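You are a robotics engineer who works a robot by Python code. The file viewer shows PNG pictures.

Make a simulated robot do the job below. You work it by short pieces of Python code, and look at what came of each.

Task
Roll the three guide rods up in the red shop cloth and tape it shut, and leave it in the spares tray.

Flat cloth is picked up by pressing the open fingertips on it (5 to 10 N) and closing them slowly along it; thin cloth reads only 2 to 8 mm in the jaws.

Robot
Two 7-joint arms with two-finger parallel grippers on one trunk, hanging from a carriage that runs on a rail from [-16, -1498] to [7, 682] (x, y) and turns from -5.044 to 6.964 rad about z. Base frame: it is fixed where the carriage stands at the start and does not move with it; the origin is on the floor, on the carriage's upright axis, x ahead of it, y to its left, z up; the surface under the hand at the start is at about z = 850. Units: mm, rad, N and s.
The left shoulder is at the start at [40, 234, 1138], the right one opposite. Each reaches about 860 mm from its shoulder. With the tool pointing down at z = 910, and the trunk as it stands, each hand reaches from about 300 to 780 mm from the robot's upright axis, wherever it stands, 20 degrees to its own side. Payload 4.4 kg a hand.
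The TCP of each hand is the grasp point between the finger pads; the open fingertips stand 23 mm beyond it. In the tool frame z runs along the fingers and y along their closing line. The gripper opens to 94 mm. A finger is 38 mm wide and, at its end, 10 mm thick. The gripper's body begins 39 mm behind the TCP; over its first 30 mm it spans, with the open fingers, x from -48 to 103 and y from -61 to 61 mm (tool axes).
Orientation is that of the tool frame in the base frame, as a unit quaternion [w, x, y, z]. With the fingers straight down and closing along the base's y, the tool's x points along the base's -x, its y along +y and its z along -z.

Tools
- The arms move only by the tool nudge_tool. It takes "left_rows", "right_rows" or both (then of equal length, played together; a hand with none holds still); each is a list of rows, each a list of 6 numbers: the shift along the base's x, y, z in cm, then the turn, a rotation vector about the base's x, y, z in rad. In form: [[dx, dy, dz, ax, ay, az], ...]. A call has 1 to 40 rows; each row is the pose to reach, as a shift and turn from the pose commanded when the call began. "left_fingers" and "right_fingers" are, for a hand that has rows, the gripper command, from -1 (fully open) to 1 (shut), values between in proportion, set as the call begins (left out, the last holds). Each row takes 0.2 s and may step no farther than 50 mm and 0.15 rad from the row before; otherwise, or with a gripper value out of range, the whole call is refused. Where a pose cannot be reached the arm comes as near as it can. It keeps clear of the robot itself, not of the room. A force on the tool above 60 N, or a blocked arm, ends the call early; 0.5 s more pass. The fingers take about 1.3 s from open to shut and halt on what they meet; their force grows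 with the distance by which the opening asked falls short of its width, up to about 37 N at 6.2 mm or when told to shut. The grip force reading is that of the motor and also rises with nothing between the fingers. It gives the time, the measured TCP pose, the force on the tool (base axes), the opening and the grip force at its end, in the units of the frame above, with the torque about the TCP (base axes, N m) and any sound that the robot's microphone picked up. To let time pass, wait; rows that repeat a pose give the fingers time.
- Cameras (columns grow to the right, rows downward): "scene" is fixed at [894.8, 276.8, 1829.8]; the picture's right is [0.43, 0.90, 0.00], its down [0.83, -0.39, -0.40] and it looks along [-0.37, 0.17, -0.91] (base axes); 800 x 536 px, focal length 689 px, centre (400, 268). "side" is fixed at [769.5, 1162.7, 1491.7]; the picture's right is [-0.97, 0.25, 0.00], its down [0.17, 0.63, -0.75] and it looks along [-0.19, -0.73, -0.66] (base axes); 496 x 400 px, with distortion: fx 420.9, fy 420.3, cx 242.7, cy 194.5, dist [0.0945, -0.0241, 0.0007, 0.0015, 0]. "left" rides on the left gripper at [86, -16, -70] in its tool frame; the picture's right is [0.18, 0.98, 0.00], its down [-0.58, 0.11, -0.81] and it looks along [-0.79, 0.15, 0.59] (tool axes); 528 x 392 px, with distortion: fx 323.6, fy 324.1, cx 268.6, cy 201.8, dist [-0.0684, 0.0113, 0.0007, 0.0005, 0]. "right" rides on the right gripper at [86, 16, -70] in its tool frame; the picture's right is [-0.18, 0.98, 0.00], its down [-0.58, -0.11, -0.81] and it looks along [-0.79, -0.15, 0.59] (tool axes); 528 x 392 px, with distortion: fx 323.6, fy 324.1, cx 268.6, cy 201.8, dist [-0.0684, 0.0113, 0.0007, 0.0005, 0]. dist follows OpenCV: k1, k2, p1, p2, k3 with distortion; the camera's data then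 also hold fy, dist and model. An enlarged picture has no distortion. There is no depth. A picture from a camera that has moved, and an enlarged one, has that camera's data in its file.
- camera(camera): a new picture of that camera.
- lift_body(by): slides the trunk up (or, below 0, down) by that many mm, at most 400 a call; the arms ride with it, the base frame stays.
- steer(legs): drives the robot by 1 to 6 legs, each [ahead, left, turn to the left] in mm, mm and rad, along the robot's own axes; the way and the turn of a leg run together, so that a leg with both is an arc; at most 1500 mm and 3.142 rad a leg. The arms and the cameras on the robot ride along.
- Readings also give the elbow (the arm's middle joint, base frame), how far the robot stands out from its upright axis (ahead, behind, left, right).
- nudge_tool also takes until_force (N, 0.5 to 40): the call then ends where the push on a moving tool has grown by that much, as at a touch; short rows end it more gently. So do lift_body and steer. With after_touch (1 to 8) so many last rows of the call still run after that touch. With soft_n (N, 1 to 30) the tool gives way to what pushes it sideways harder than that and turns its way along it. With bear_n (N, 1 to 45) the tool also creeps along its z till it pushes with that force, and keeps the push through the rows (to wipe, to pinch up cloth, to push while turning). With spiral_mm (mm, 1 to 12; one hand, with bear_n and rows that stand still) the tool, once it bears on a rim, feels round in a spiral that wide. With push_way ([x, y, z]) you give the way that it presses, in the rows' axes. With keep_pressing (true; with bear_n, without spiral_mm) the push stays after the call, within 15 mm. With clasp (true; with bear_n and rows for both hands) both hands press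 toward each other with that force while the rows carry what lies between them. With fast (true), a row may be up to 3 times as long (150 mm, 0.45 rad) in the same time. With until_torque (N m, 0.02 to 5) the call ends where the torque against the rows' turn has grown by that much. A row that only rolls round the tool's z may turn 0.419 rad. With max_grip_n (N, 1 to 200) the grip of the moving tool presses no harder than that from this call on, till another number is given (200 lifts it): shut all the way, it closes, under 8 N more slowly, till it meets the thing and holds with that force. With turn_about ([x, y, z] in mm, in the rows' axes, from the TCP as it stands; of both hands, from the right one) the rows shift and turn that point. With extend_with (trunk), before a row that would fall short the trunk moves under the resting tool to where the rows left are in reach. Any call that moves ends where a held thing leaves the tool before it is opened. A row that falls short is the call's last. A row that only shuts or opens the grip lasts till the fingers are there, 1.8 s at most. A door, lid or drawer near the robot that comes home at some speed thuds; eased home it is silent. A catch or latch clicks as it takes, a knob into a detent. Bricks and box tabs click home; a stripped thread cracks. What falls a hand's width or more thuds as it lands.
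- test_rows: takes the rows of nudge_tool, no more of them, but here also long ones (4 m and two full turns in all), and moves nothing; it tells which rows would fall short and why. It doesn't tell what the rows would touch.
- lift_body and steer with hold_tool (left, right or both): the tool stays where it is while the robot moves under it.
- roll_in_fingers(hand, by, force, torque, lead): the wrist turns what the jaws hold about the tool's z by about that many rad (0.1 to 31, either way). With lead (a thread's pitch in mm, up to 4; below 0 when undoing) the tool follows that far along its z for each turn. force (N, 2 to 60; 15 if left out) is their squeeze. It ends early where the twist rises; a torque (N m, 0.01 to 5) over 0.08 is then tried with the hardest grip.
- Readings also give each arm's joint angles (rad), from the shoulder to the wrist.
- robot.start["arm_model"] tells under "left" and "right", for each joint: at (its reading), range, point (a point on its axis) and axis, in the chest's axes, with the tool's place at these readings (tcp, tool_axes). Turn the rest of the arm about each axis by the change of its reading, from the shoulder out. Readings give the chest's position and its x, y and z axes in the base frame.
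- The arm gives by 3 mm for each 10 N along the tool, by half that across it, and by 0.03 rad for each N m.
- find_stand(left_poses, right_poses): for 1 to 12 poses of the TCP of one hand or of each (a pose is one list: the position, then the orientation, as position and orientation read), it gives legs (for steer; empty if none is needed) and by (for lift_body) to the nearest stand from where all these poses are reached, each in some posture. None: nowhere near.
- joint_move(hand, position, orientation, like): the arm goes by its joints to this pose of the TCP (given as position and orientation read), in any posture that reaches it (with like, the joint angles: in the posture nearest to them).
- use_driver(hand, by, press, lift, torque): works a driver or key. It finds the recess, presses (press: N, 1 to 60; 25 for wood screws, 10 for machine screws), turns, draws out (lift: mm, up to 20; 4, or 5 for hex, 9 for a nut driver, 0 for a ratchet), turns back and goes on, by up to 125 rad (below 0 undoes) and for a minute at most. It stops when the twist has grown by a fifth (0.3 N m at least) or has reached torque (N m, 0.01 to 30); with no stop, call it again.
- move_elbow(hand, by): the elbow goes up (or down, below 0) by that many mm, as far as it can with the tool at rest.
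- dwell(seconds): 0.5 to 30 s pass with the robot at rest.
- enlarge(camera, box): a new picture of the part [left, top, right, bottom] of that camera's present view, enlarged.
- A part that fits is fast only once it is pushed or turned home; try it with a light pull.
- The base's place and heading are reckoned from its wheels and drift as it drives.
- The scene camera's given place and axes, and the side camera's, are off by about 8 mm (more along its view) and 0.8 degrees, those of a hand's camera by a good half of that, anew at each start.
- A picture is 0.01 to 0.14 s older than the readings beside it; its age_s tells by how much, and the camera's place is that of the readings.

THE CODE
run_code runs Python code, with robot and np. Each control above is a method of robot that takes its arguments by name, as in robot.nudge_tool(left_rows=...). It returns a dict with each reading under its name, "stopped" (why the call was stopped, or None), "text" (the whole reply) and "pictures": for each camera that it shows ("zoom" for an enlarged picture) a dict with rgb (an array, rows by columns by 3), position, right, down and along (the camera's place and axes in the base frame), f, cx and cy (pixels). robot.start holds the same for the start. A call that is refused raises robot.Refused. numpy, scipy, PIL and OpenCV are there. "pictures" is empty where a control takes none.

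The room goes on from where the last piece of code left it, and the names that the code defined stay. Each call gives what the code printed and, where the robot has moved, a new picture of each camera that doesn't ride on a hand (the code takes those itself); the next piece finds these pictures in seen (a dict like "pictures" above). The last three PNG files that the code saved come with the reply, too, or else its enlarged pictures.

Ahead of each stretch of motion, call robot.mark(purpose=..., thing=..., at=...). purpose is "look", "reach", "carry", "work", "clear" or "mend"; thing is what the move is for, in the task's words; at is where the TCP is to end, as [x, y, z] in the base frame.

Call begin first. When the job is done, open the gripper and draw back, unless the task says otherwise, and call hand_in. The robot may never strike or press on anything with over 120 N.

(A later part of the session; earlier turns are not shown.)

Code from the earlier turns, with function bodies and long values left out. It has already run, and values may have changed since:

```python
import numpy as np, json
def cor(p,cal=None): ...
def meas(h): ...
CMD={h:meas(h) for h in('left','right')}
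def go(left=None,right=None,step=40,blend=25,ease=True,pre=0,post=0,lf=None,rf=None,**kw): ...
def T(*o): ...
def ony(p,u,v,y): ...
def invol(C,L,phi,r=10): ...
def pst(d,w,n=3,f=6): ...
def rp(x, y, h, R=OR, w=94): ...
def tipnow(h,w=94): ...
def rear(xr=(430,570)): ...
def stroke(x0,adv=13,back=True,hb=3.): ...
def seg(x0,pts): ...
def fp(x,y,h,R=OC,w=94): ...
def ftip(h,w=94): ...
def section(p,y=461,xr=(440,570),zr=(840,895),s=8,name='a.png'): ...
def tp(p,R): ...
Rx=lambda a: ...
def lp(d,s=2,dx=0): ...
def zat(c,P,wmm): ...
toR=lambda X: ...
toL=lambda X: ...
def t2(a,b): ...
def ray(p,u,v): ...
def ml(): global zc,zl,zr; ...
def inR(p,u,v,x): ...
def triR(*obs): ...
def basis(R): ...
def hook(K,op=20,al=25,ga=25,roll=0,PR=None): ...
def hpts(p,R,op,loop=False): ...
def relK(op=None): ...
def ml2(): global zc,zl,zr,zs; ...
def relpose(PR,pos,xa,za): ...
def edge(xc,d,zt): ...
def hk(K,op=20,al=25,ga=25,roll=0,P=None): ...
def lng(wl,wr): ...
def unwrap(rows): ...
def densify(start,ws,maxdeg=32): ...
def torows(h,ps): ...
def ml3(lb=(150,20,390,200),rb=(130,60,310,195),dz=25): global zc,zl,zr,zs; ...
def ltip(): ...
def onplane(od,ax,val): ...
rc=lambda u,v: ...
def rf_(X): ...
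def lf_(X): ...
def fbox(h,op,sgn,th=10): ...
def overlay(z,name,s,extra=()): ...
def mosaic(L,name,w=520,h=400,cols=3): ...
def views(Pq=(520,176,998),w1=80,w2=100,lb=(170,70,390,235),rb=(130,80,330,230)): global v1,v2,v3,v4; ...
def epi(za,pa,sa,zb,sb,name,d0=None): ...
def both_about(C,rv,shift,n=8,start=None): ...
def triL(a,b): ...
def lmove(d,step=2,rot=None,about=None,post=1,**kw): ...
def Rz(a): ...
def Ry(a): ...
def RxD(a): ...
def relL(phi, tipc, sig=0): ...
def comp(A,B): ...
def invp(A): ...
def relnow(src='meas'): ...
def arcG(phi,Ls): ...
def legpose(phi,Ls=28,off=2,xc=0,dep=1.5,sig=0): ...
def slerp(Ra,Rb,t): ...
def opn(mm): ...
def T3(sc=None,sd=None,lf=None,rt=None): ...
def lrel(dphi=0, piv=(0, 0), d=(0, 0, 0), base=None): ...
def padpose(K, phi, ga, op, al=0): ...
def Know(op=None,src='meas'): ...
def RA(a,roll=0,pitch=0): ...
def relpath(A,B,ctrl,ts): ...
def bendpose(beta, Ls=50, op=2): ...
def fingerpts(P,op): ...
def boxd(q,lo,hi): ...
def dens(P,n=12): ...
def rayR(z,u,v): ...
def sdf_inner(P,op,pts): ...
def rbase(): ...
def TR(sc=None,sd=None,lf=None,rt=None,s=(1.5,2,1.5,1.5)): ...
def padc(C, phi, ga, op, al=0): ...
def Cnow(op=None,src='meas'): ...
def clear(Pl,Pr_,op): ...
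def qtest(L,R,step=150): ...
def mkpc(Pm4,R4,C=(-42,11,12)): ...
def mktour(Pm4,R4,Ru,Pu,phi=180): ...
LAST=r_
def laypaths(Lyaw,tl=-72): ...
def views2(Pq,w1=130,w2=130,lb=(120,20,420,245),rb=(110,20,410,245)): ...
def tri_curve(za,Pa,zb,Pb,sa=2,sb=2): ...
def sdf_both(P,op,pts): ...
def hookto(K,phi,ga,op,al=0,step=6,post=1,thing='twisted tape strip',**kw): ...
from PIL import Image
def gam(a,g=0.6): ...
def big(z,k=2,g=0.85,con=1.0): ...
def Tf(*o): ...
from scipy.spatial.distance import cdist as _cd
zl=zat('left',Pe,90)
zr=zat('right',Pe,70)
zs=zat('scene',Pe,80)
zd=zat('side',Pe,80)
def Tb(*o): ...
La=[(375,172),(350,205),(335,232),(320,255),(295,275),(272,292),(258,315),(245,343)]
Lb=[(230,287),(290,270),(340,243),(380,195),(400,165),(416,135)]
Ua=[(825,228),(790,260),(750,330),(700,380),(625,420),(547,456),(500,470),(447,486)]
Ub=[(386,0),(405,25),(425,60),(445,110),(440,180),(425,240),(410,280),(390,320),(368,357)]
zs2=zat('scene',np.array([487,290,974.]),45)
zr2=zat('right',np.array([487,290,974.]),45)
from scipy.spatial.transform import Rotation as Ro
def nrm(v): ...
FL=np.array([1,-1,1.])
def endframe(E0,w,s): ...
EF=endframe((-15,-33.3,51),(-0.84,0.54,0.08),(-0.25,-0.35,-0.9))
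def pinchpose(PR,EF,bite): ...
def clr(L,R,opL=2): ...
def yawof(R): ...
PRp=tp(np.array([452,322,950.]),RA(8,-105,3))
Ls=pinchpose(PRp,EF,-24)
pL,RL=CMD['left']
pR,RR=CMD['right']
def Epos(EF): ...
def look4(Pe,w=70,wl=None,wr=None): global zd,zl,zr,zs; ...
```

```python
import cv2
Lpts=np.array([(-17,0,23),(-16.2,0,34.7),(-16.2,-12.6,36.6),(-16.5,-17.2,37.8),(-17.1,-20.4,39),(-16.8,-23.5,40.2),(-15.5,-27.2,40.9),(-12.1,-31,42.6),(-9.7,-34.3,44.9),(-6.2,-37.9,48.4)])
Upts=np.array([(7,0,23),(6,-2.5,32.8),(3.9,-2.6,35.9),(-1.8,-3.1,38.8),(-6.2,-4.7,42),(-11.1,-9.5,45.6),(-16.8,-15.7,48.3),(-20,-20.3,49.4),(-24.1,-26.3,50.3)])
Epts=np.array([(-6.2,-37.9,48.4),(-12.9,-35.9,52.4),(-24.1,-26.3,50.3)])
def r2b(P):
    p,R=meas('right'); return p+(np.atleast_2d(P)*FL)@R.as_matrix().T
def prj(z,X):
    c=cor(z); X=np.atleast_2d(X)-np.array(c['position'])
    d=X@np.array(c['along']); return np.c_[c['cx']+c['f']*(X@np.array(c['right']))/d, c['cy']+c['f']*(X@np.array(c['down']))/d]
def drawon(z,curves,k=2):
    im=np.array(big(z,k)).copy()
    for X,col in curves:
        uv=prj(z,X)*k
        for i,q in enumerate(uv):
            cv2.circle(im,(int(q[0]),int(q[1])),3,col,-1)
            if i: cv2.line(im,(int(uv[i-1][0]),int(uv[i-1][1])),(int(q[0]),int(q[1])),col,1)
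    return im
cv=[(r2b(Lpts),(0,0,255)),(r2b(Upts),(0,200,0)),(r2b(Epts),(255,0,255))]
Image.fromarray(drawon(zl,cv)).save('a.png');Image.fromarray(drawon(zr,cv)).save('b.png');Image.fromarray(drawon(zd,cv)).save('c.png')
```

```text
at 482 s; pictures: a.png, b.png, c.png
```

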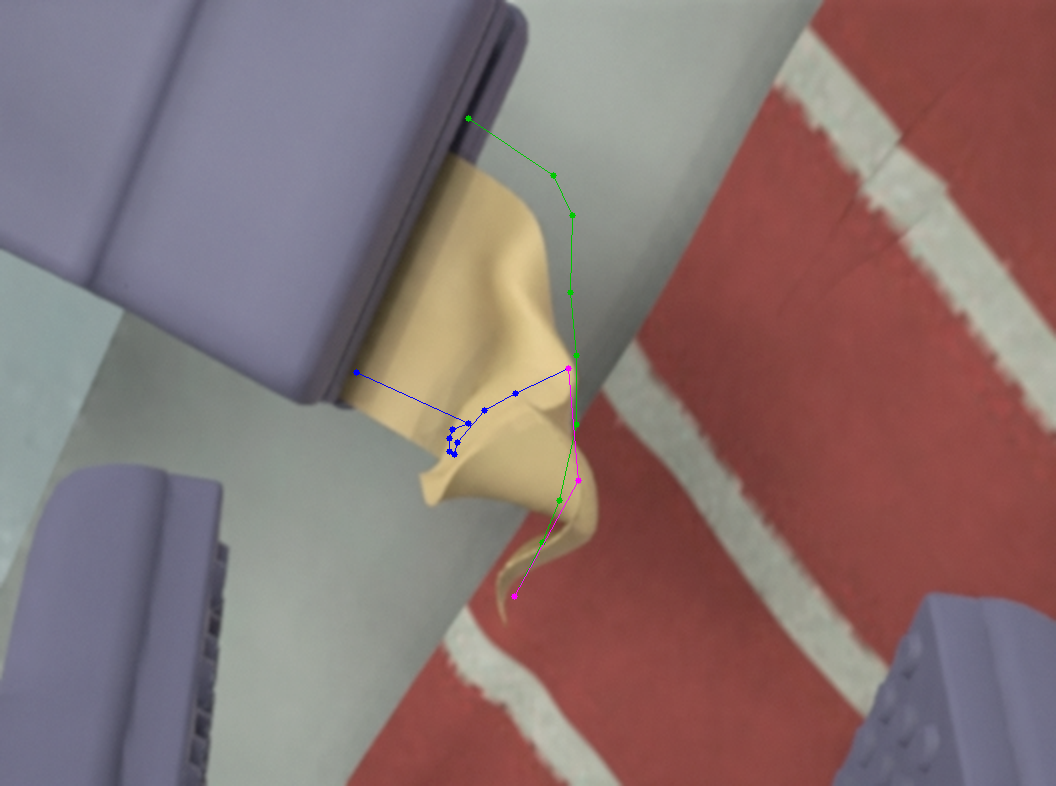

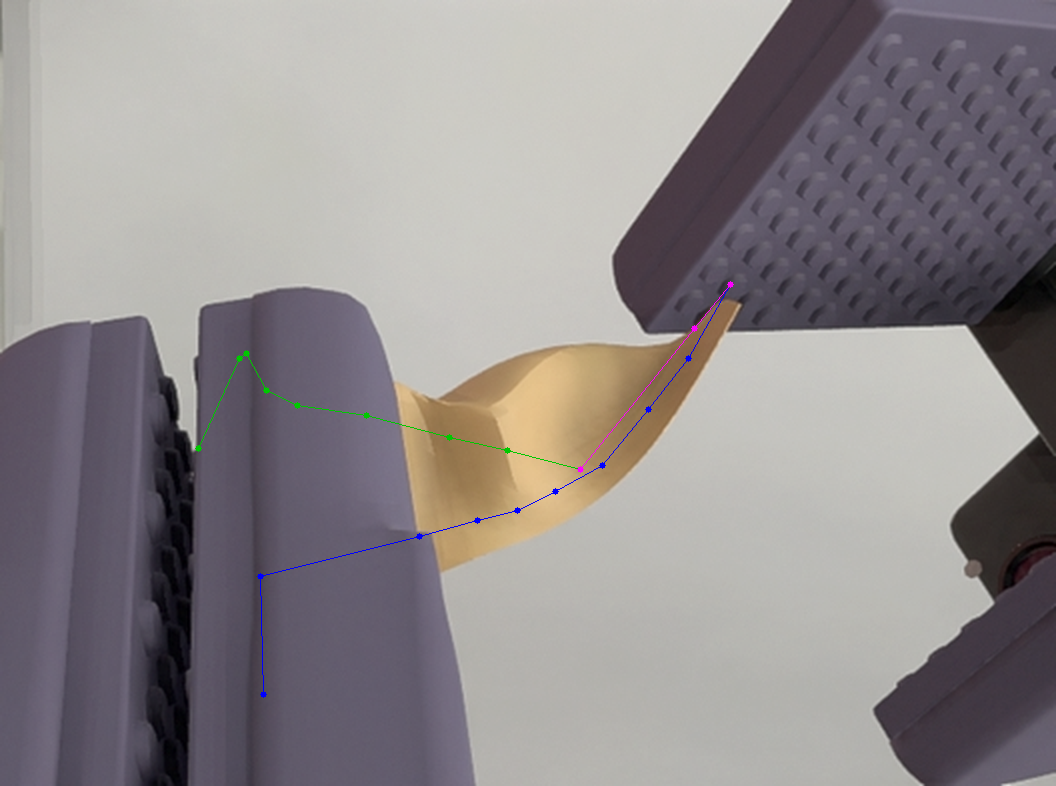

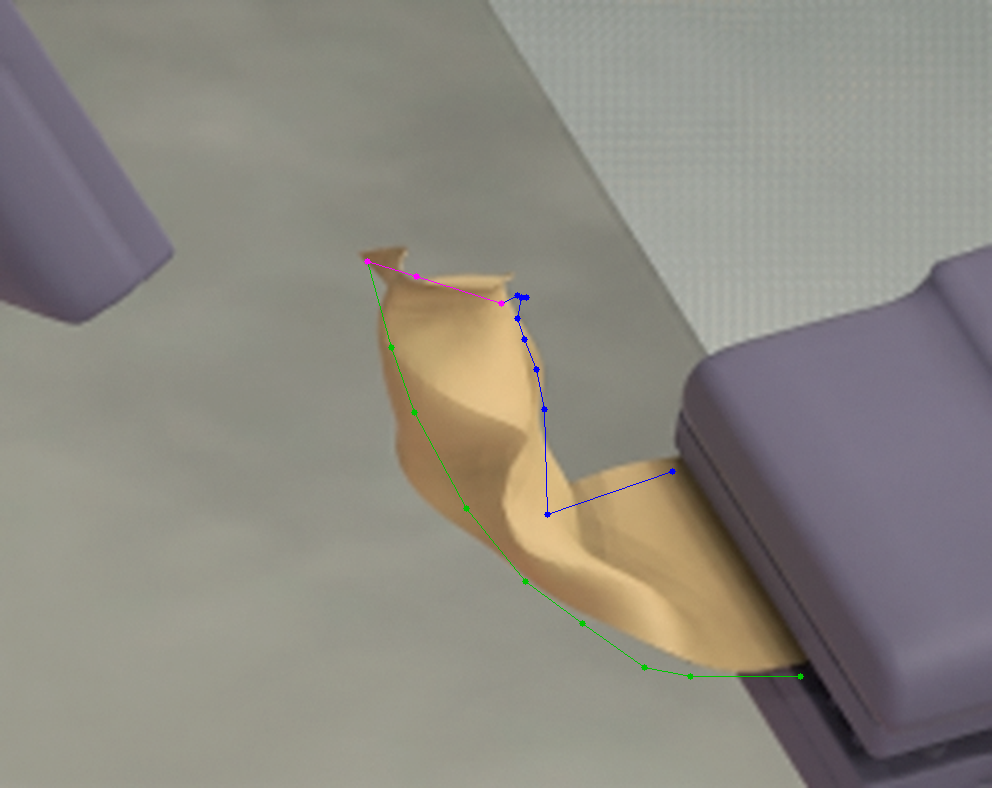

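```python
print('Lc',Tb((zd,515/2,273/2),(zr,740/2,305/2)))
for q in [(565,400),(545,408),(575,385),(525,398)]:
    print(q,Tb((zd,515/2,273/2),(zr,740/2,305/2),(zl,q[0]/2,q[1]/2)))
for q in [(360,253),(405,247)]:
    print('Uc',q,Tb((zd,q[0]/2,q[1]/2),(zl,505/2,622/2)))
    print('Uc2',q,Tb((zd,q[0]/2,q[1]/2),(zl,500/2,578/2)))
print('Uroot',Tb((zd,805/2,662/2),(zl,455/2,155/2)))
print('Lroot',Tb((zd,680/2,457/2),(zl,347/2,398/2)))
print('end2',Tb((zd,400/2,280/2),(zl,575/2,520/2)))
```

```text
Lc (array([476.6, 330. , 987. ]), array([ -7.5, -38.8,  47. ]), [0.5, 0.5])
(565, 400) (array([477.7, 329.7, 987.1]), array([ -8. , -38.8,  48. ]), [1.4, 0.2, 1.3])
(545, 408) (array([477.4, 329.2, 987.2]), array([ -8.4, -38.8,  47.6]), [1.2, 0.7, 1.1])
(575, 385) (array([477.7, 330.3, 987.1]), array([ -7.4, -39. ,  48.1]), [1.4, 0.6, 1.5])
(525, 398) (array([476.7, 329.1, 987.1]), array([ -8.4, -38.6,  46.9]), [0.5, 1.1, 1.1])
Uc (360, 253) (array([482.4, 308.8, 978.5]), array([-26.4, -25. ,  50.1]), [0.3, 0.3])
Uc2 (360, 253) (array([481.8, 312. , 980.2]), array([-23.7, -27.5,  49.9]), [1.2, 1.2])
Uc (405, 247) (array([480.9, 309.9, 979.5]), array([-25.4, -26.2,  48.7]), [2.0, 2.0])
Uc2 (405, 247) (array([480.3, 312.9, 981. ]), array([-22.8, -28.5,  48.5]), [0.5, 0.5])
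Uroot (array([449.5, 326.6, 946. ]), array([ 4.1,  2. , 21.8]), [0.8, 0.8])
Lroot (array([453.3, 304.6, 952.9]), array([-19.3,   1.1,  22. ]), [0.9, 0.9])
end2 (array([483.4, 321.5, 983.3]), array([-15.7, -33. ,  52.6]), [0.4, 0.4])
at 482 s; pictures: none, as the robot has not moved
```

```python
l_=nrm((-0.3,-0.67,0.68)); w_=nrm(np.array((-0.82,0.55,0.16))-l_*(l_@np.array((-0.82,0.55,0.16))))
EF=endframe((-16.5,-32.4,50.3),w_,np.cross(l_,w_))
PRm=meas('right')
Lp=pinchpose(PRm,EF,7.5); Lq=pinchpose(PRm,EF,-10)
print(Lp[0],Lp[1].as_matrix()[:,2],yawof(Lp[1]),clr(Lp,PRm,20))
q=qtest([Lq,Lp],None); print(q)
if 'every row' in q:
    robot.mark(purpose='mend',thing='twisted tape strip',at=[float(v) for v in Lp[0]])
    r=go(left=[Lq,Lp],lf=20,step=12,blend=8,post=2)
    print(LAST['left_joint angles'])
    pm,Rm=meas('left'); print('err tool',Rm.inv().apply(Lp[0]-pm),np.degrees((Lp[1]*Rm.inv()).as_rotvec()))
    look4(Epos(EF)-np.array([4,0,6.]),60)
```

```text
[492.44 320.05 993.71] [-0.73  0.01 -0.69] 34.2 24.6
every row is in reach
t 484.9 stopped: None
   left [491.6, 320.6, 993.1] cmd [492.4 320.  993.7] F [-0.4, -0.8, 0.1] T [0.02, -0.01, -0.01] open 20.2 g 0.1
[1.829, 0.478, -1.943, 1.417, 2.459, -1.901, -0.223]
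err tool [-0.55 -0.11 -1.04] [-0.05  0.11 -0.15]
at 485 s; pictures: scene, side, a.png, b.png, c.png
```

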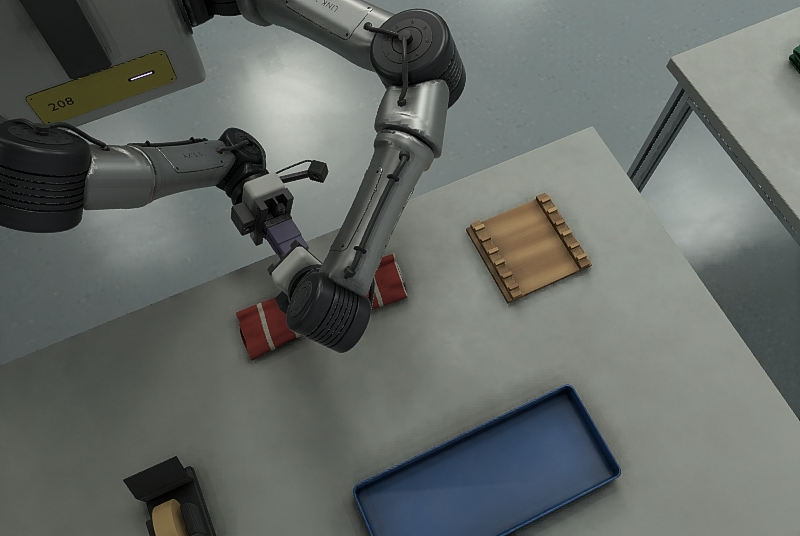

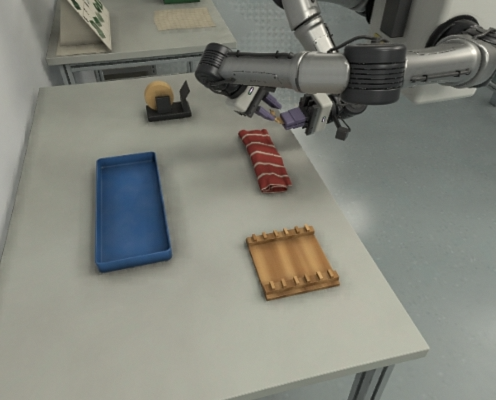

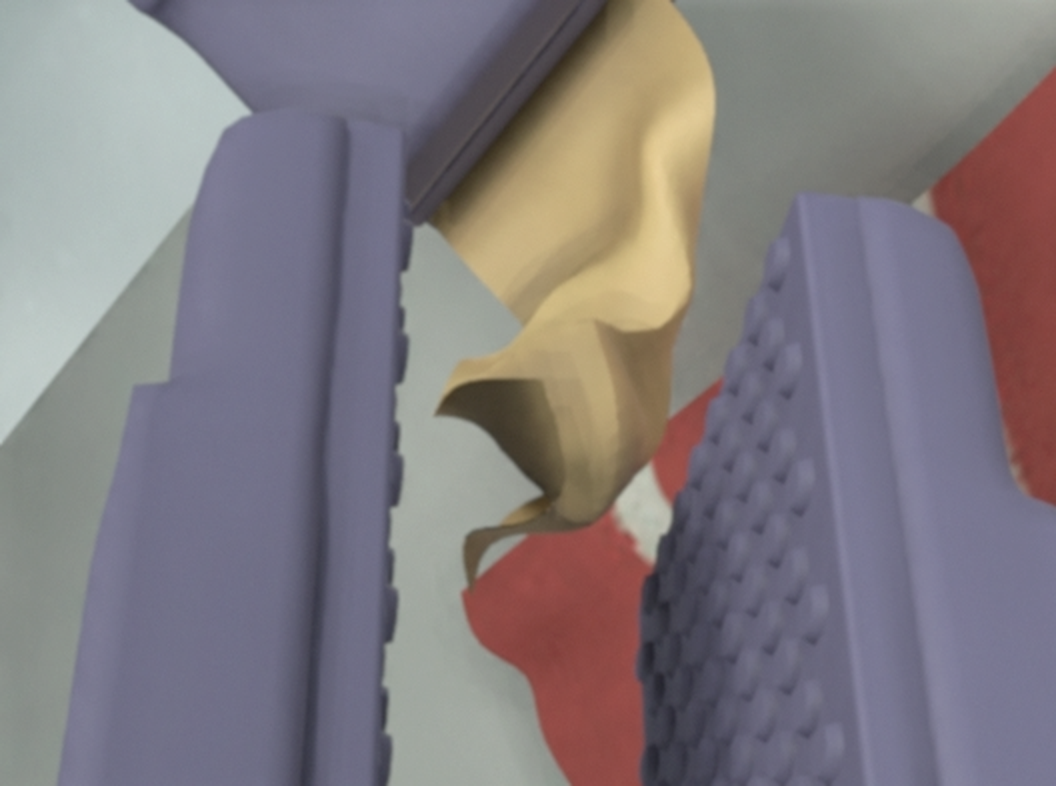

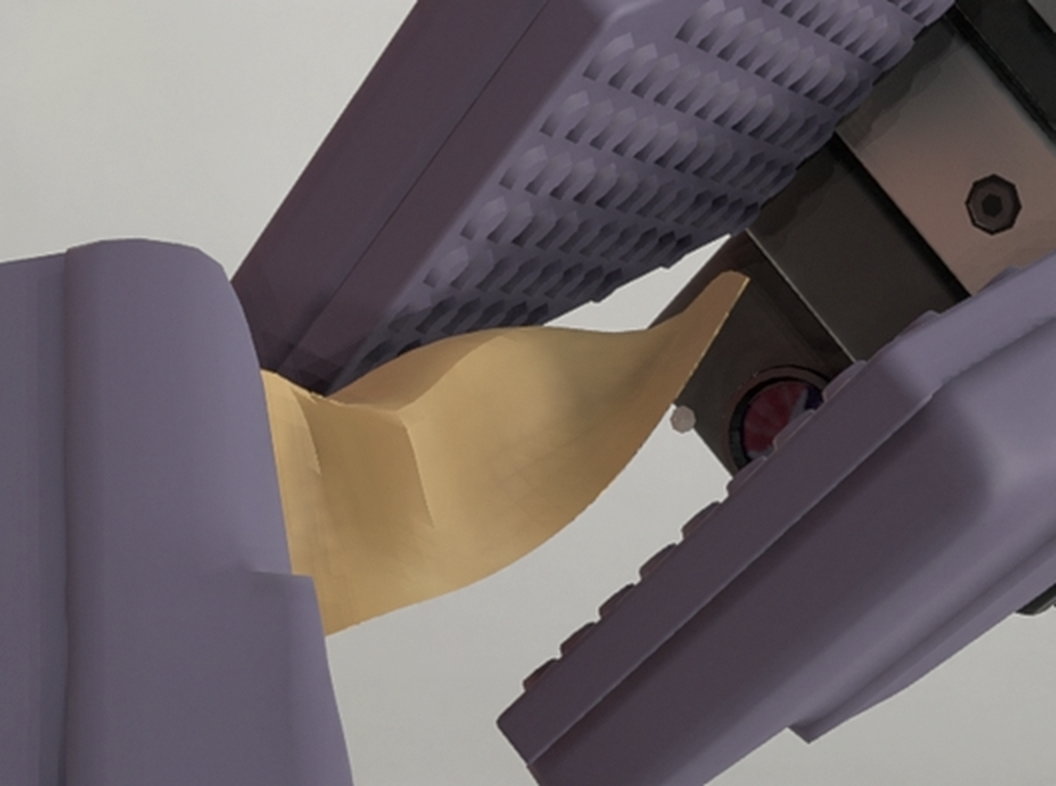

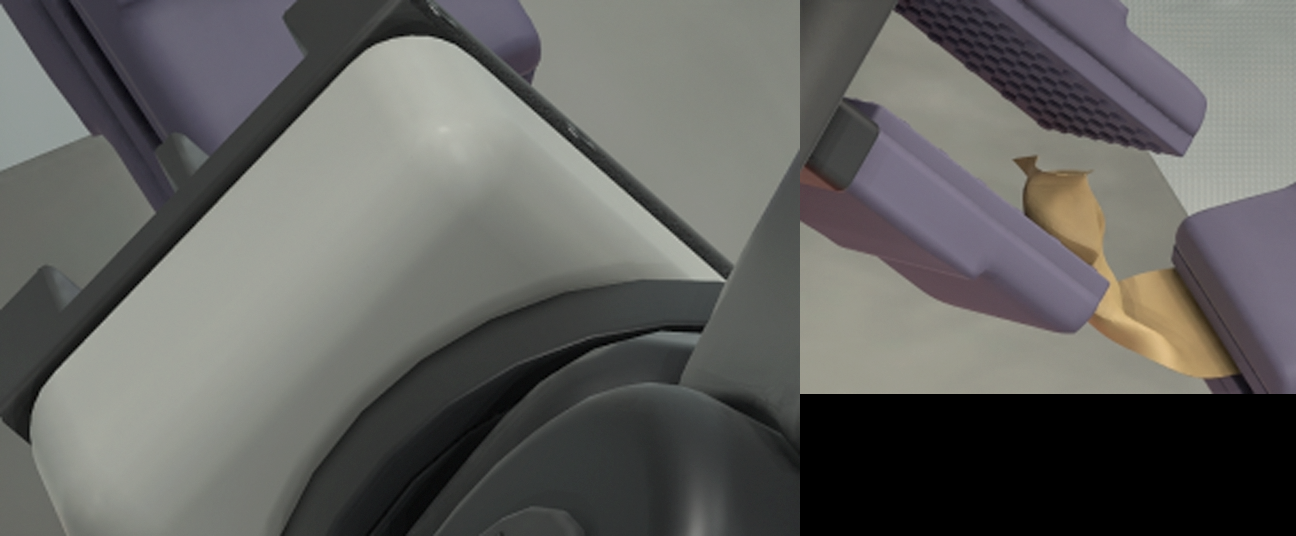

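```python
sh=np.array([-2.3,0,0])
cv=[(r2b(Lpts+sh),(0,0,255)),(r2b(Upts+sh),(0,200,0)),(r2b(np.array([(-8,-38.8,47.5),(-15.7,-33,52.6),(-26.4,-25,50.1)])),(255,0,255))]
pm,Rm=meas('left')
tipl=pm+Rm.apply([[19,0,0],[19,0,23],[-19,0,23],[-19,0,0]])
cv.append((tipl,(255,0,0)))
Image.fromarray(drawon(zl,cv)).save('a.png');Image.fromarray(drawon(zr,cv)).save('b.png');Image.fromarray(drawon(zd,cv)).save('c.png')
def inL(X): 
    pm,Rm=meas('left'); return Rm.inv().apply(X-pm).round(1)
for o in [((zl,437/2,413/2),(zr,748/2,277/2)),((zl,437/2,413/2),(zd,293,172)),((zl,470/2,585/2),(zd,213,160)),((zl,560/2,520/2),(zd,236,172))]:
    X,e=T(*o); print(inL(X),e)
```

```text
[ 8.  -3.4 10.9] [2.4, 2.4]
[-2.9 -5.  23.1] [1.7, 1.7]
[-9.5 -1.1 14.4] [0.7, 0.7]
[ 2.9  1.6 10.3] [1.5, 1.5]
at 485 s; pictures: a.png, b.png, c.png
```

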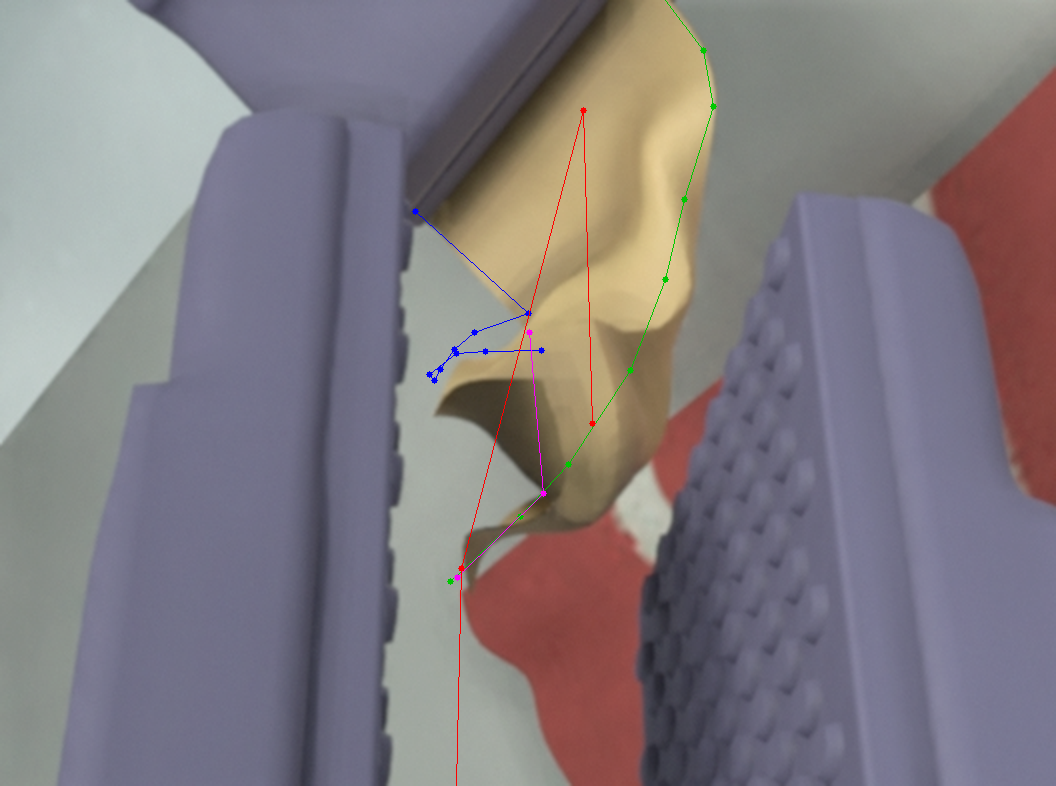

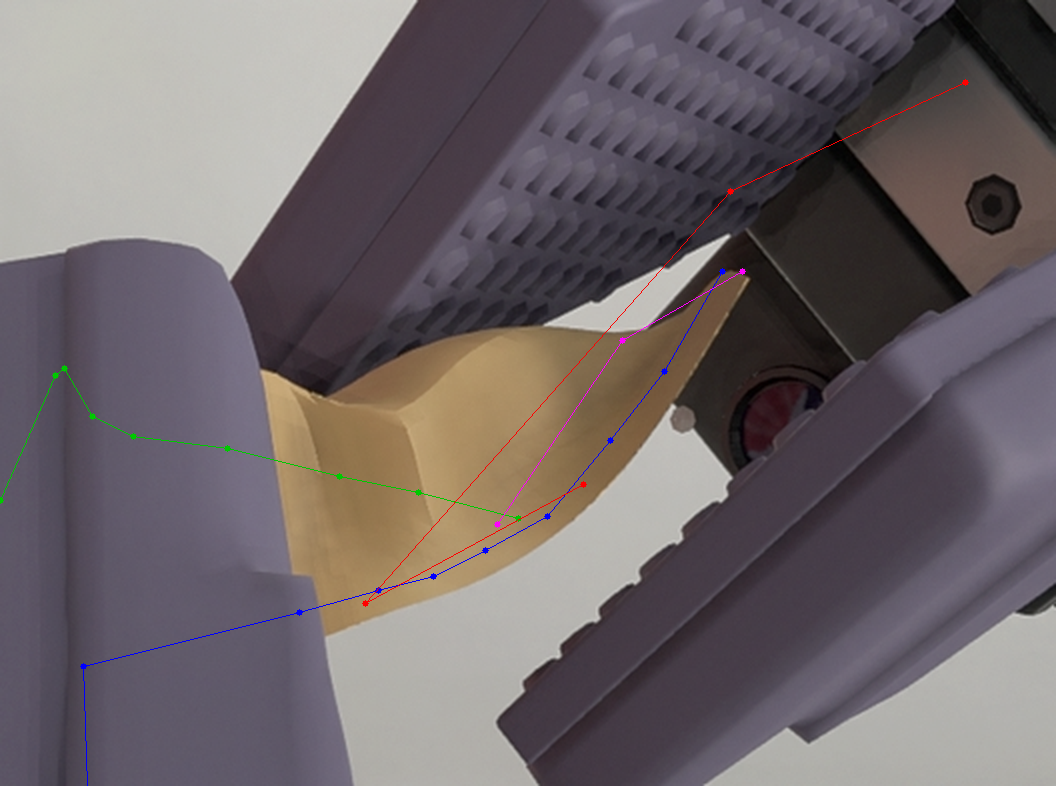

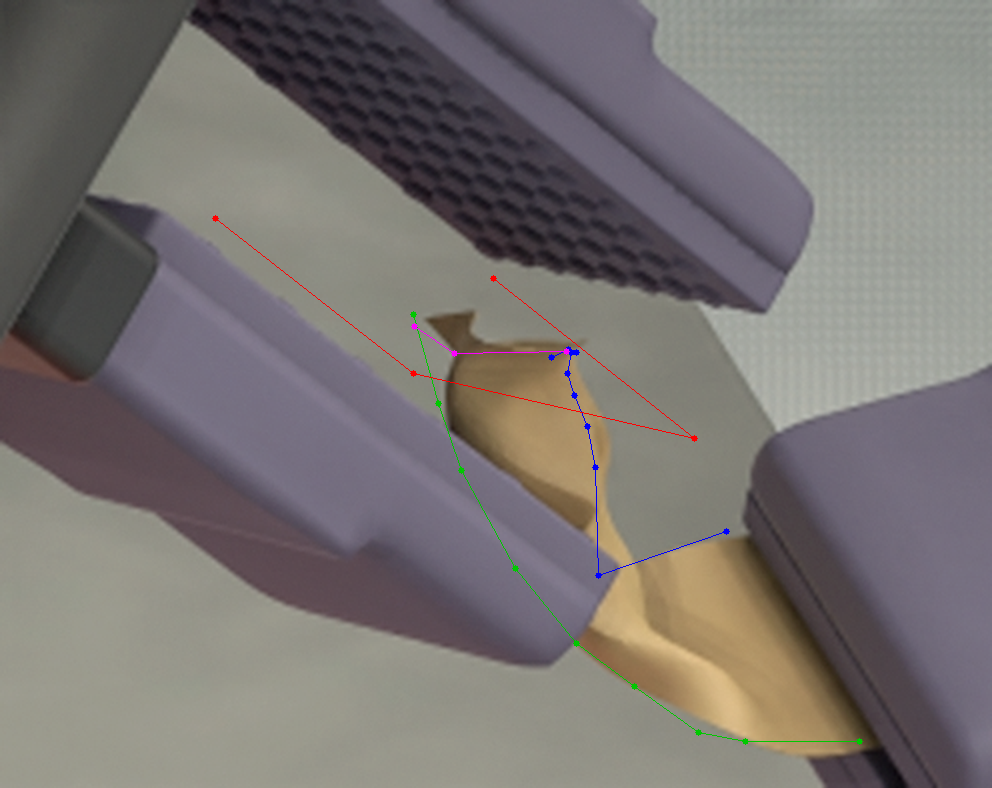

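```python
r=go(left=[CMD['left']],lf=6,post=5)
look4(Epos(EF)-np.array([4,0,6.]),60)
```

```text
t 487.1 stopped: None
   left [491.6, 320.6, 993.0] cmd [492.4 320.  993.7] F [-0.2, -0.1, 0.2] T [0.01, 0.01, 0.0] open 6.9 g 6.5
at 487 s; pictures: scene, side, a.png, b.png, c.png
```

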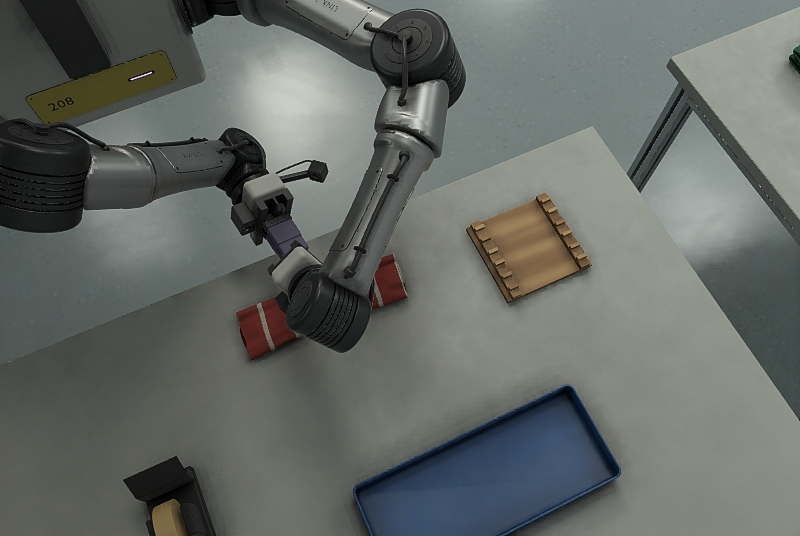

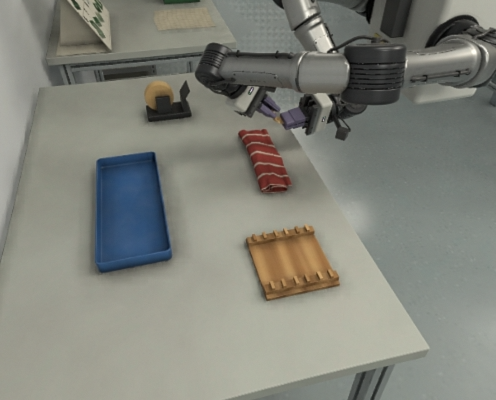

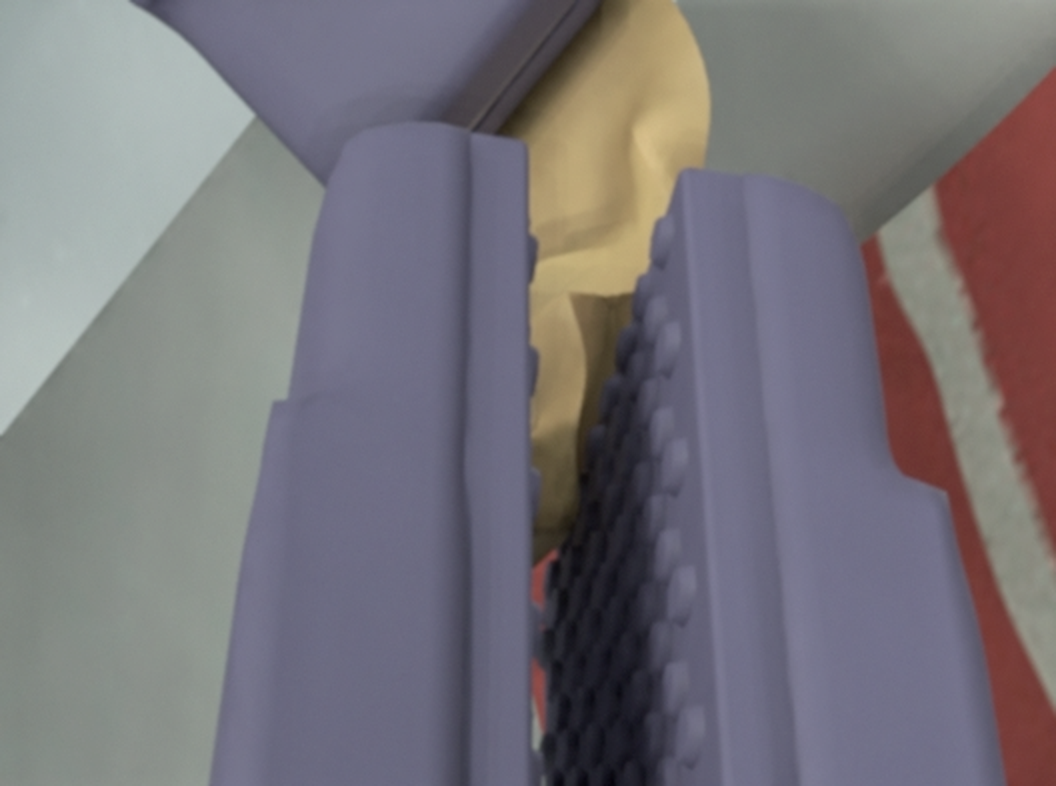

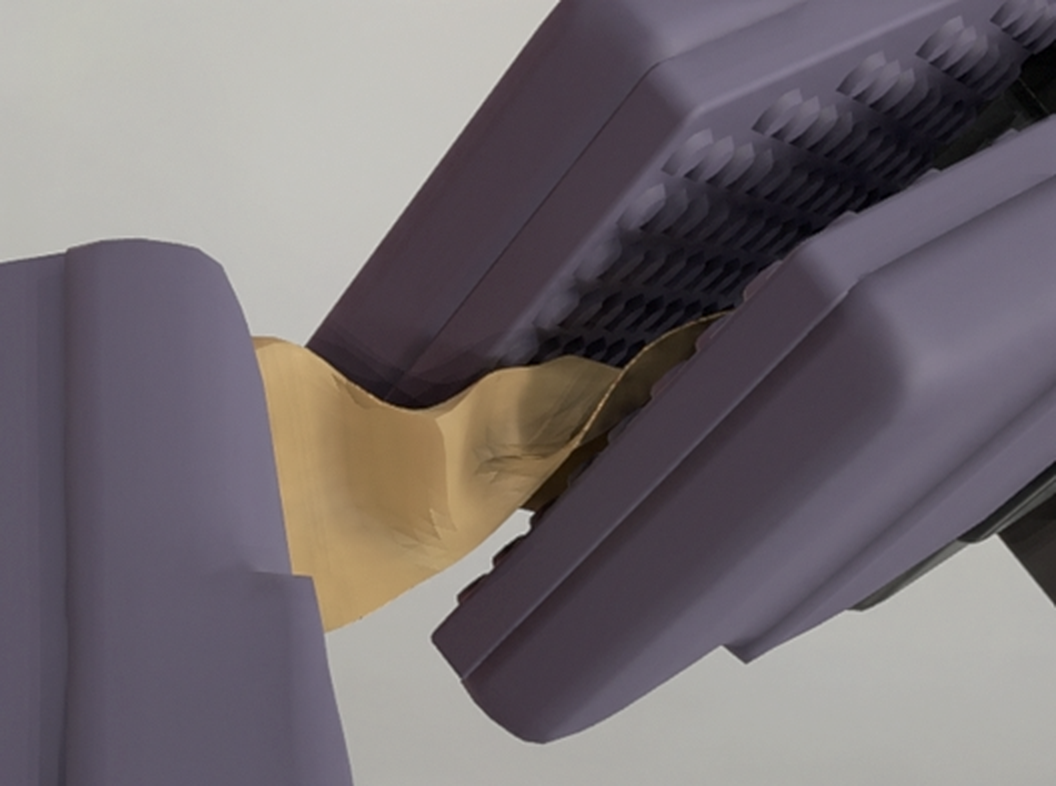

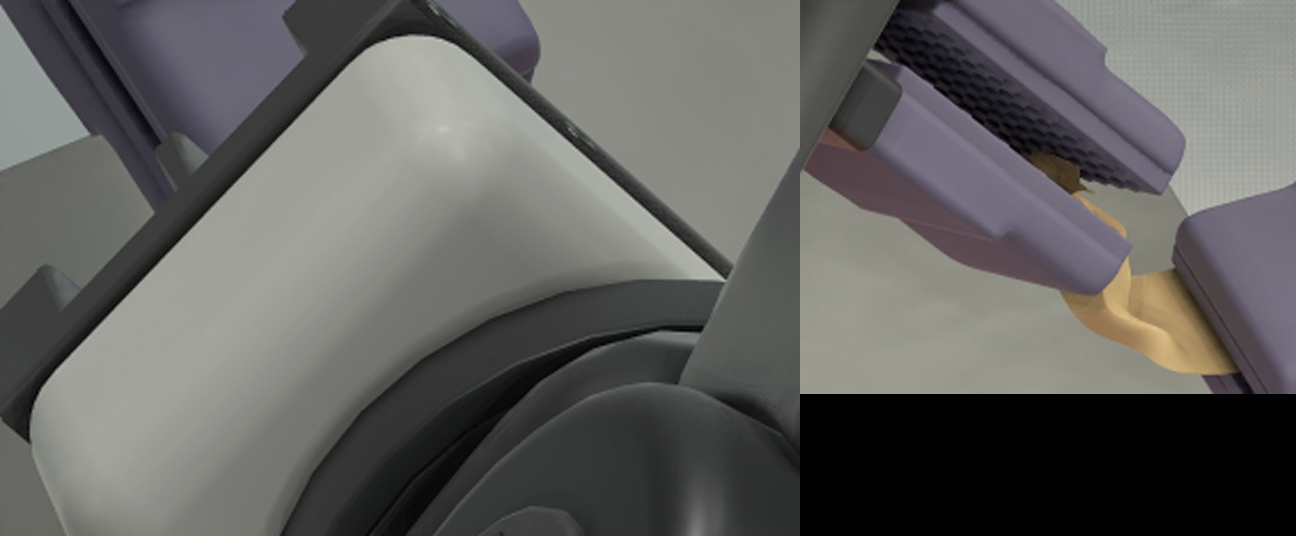

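```python
r=go(left=[CMD['left']],lf=0.6,post=4)
look4(Epos(EF)-np.array([4,0,6.]),60)
```

```text
t 488.3 stopped: None
   left [491.6, 320.6, 993.0] cmd [492.4 320.  993.7] F [0.3, 0.7, 0.1] T [0.03, -0.02, 0.03] open 6.9 g 6.3
at 488 s; pictures: scene, side, a.png, b.png, c.png
```

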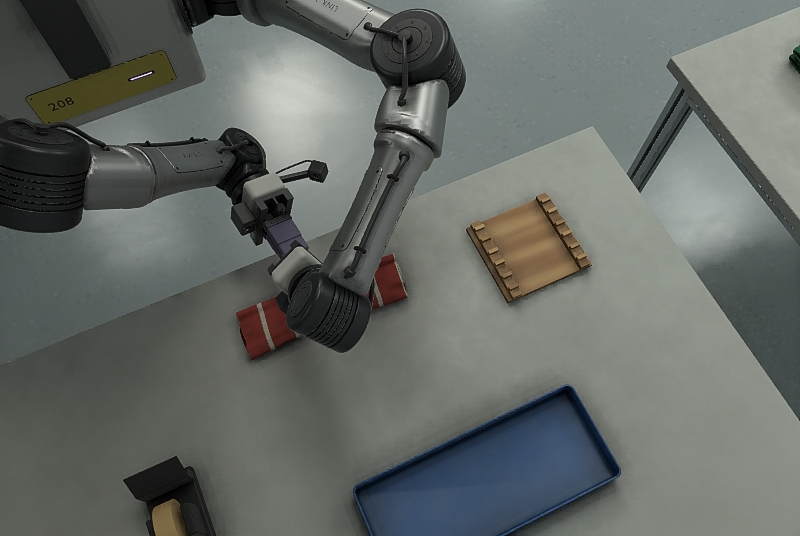

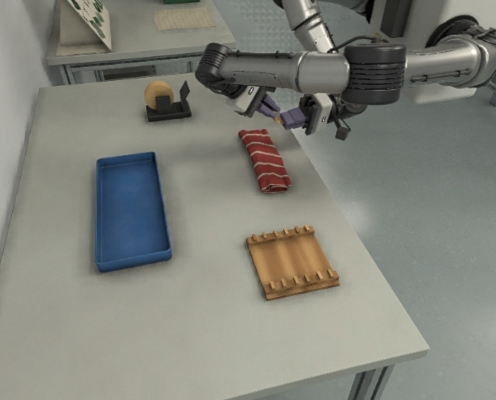

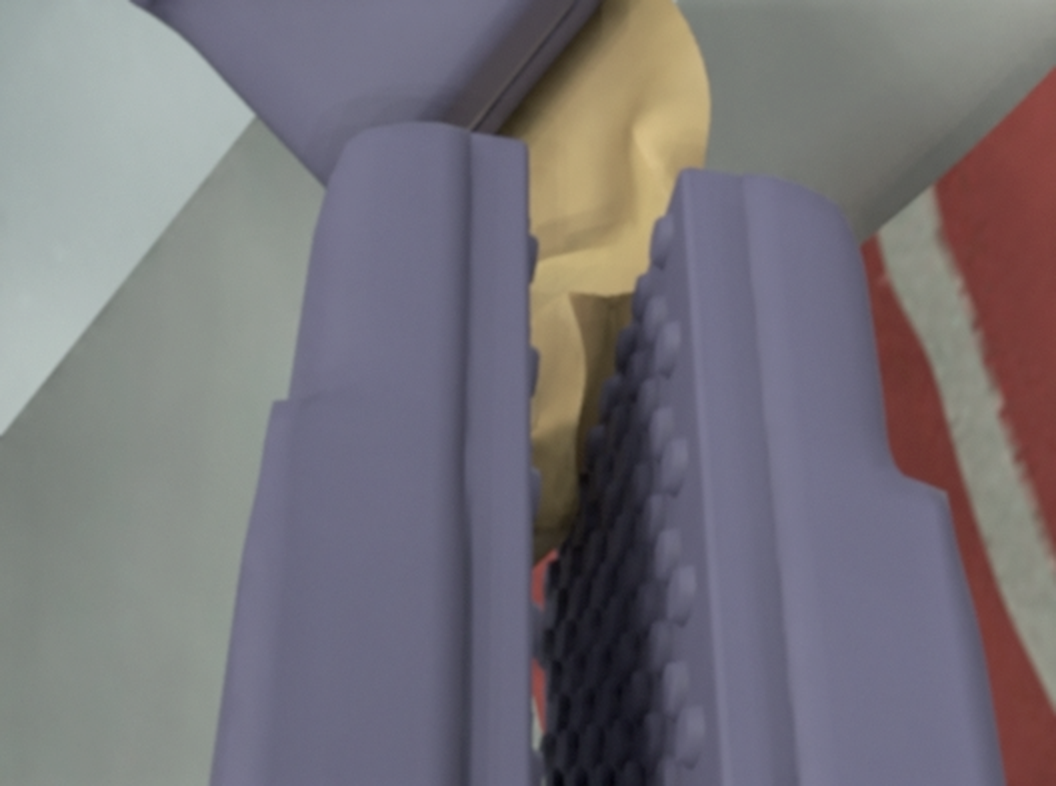

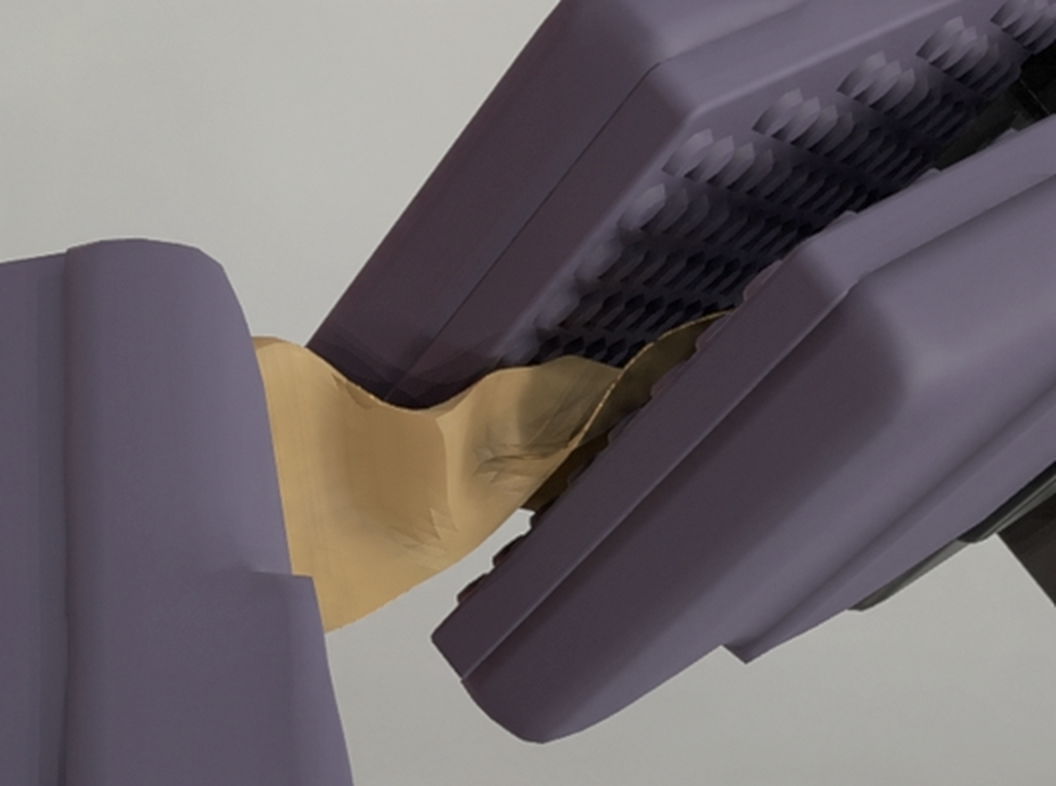

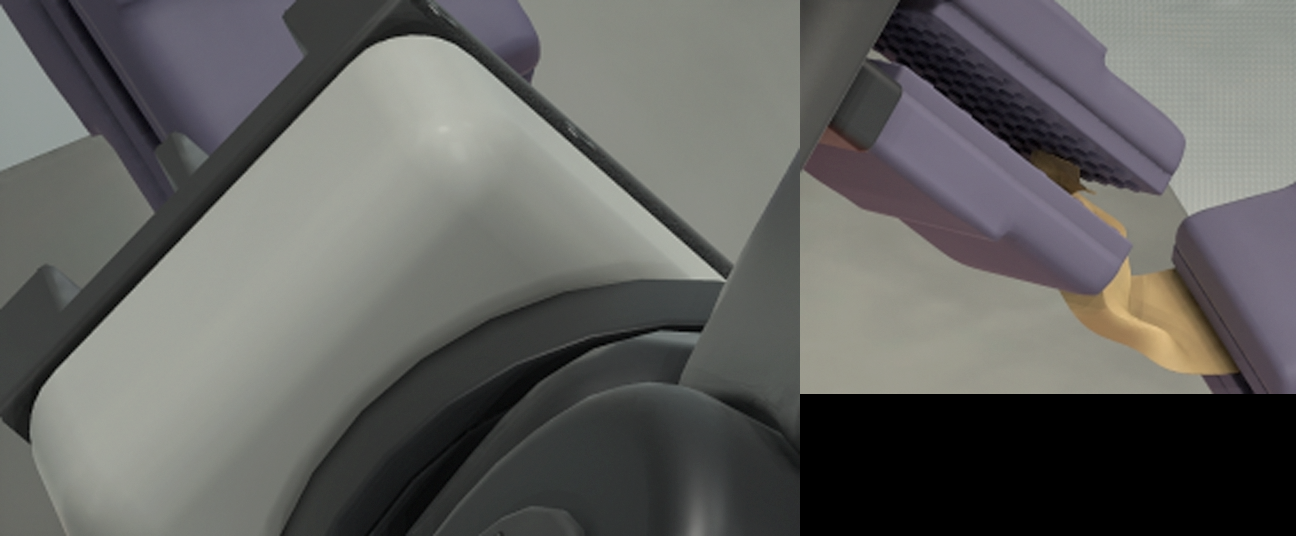

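```python
L0=(CMD['left'][0].copy(),CMD['left'][1])
tip0=L0[0]+L0[1].apply([0,0,23])
root=r2b((-7.5,0,23))[0]
print('chord',np.linalg.norm(tip0-root), rf_(tip0))
ax0=-L0[1].as_matrix()[:,2]
# final untwisted direction of the chord: in the strip's middle plane
pr,Rr=meas('right'); Mr=Rr.as_matrix()
dfin=Mr@(nrm((0,-0.72,0.69))*FL); sfin=Mr@(nrm((0,0.69,0.72))*FL)
zf=-dfin; yf=-sfin; Rfin=Ro.from_matrix(np.c_[np.cross(yf,zf),yf,zf])
sw=Ro.align_vectors([dfin],[ax0])[0]
tw_=( (sw*L0[1]).inv()*Rfin).as_rotvec(); print('twist',np.degrees(tw_))
d0=nrm(tip0-root); c0=np.linalg.norm(tip0-root)
def untw(f,c):
    S=Ro.from_rotvec(sw.as_rotvec()*min(f,1))
    R=S*L0[1]*Ro.from_rotvec(tw_*f)
    d=nrm(d0*(1-min(f,1))+dfin*min(f,1))
    return tp(root+d*c,R)
for f,c in [(0.35,38),(0.7,41),(1,45),(1.1,45)]:
    P=untw(f,c); print(f,P[0].round(1),yawof(P[1]),clr(P,meas('right'),6))
print(qtest([untw(f,c0+f*9) for f in (0.25,0.5,0.75,1,1.1)],None))
```

```text
chord 35.79353937108132 [-14.4 -27.2  45.2]
twist [  -0.     -0.   -149.99]
0.35 [494.5 325.2 994.2] 85.4 27.0
0.7 [496.8 330.8 994.8] 126.7 31.1
1 [499.5 336.3 995.9] 173.6 36.9
1.1 [499.5 336.3 995.9] -165.2 36.7
every row is in reach
at 488 s; pictures: scene, side
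```

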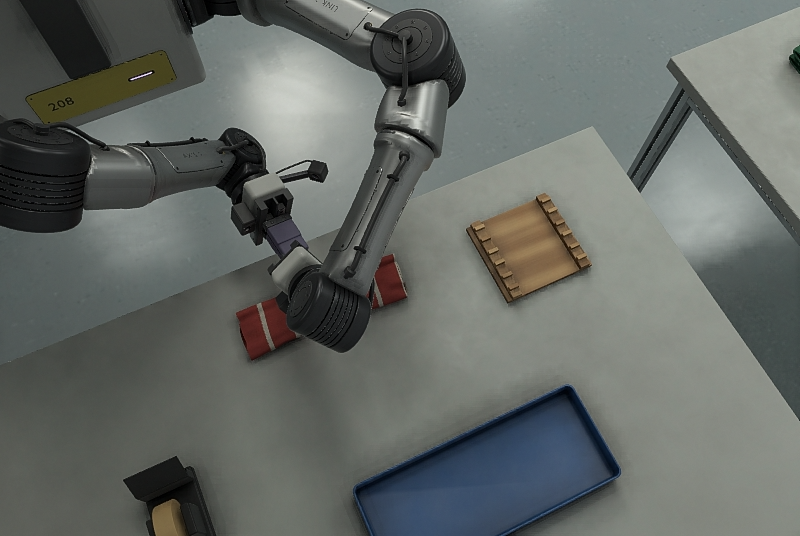

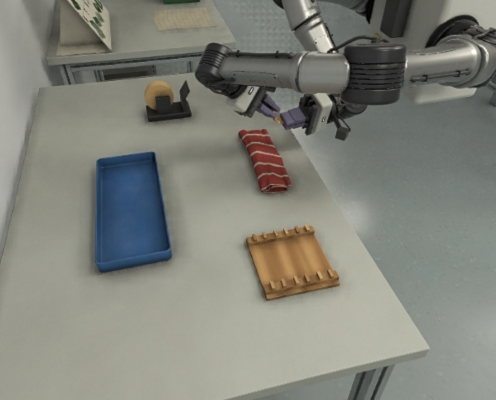

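```python
P=untw(0.36,38)
robot.mark(purpose='mend',thing='twisted tape strip',at=[float(v) for v in P[0]])
r=go(left=[P],step=18,post=2)
def midp():
    pm,Rm=meas('left'); return (pm+Rm.apply([0,0,23])+r2b((-7.5,0,23))[0])/2
print(r.get('left_mean force'),r.get('right_mean force'),r['right_opening'])
look4(midp(),65)
```

```text
t 492.6 stopped: None
   left [494.3, 326.9, 994.5] cmd [494.5 325.4 994.2] F [-0.3, -0.5, 0.0] T [-0.03, 0.01, 0.06] open 6.5 g 4.4
[0.0, -0.52, -0.25] [0.13, 0.35, 0.02] 1.7
at 493 s; pictures: scene, side, a.png, b.png, c.png
```

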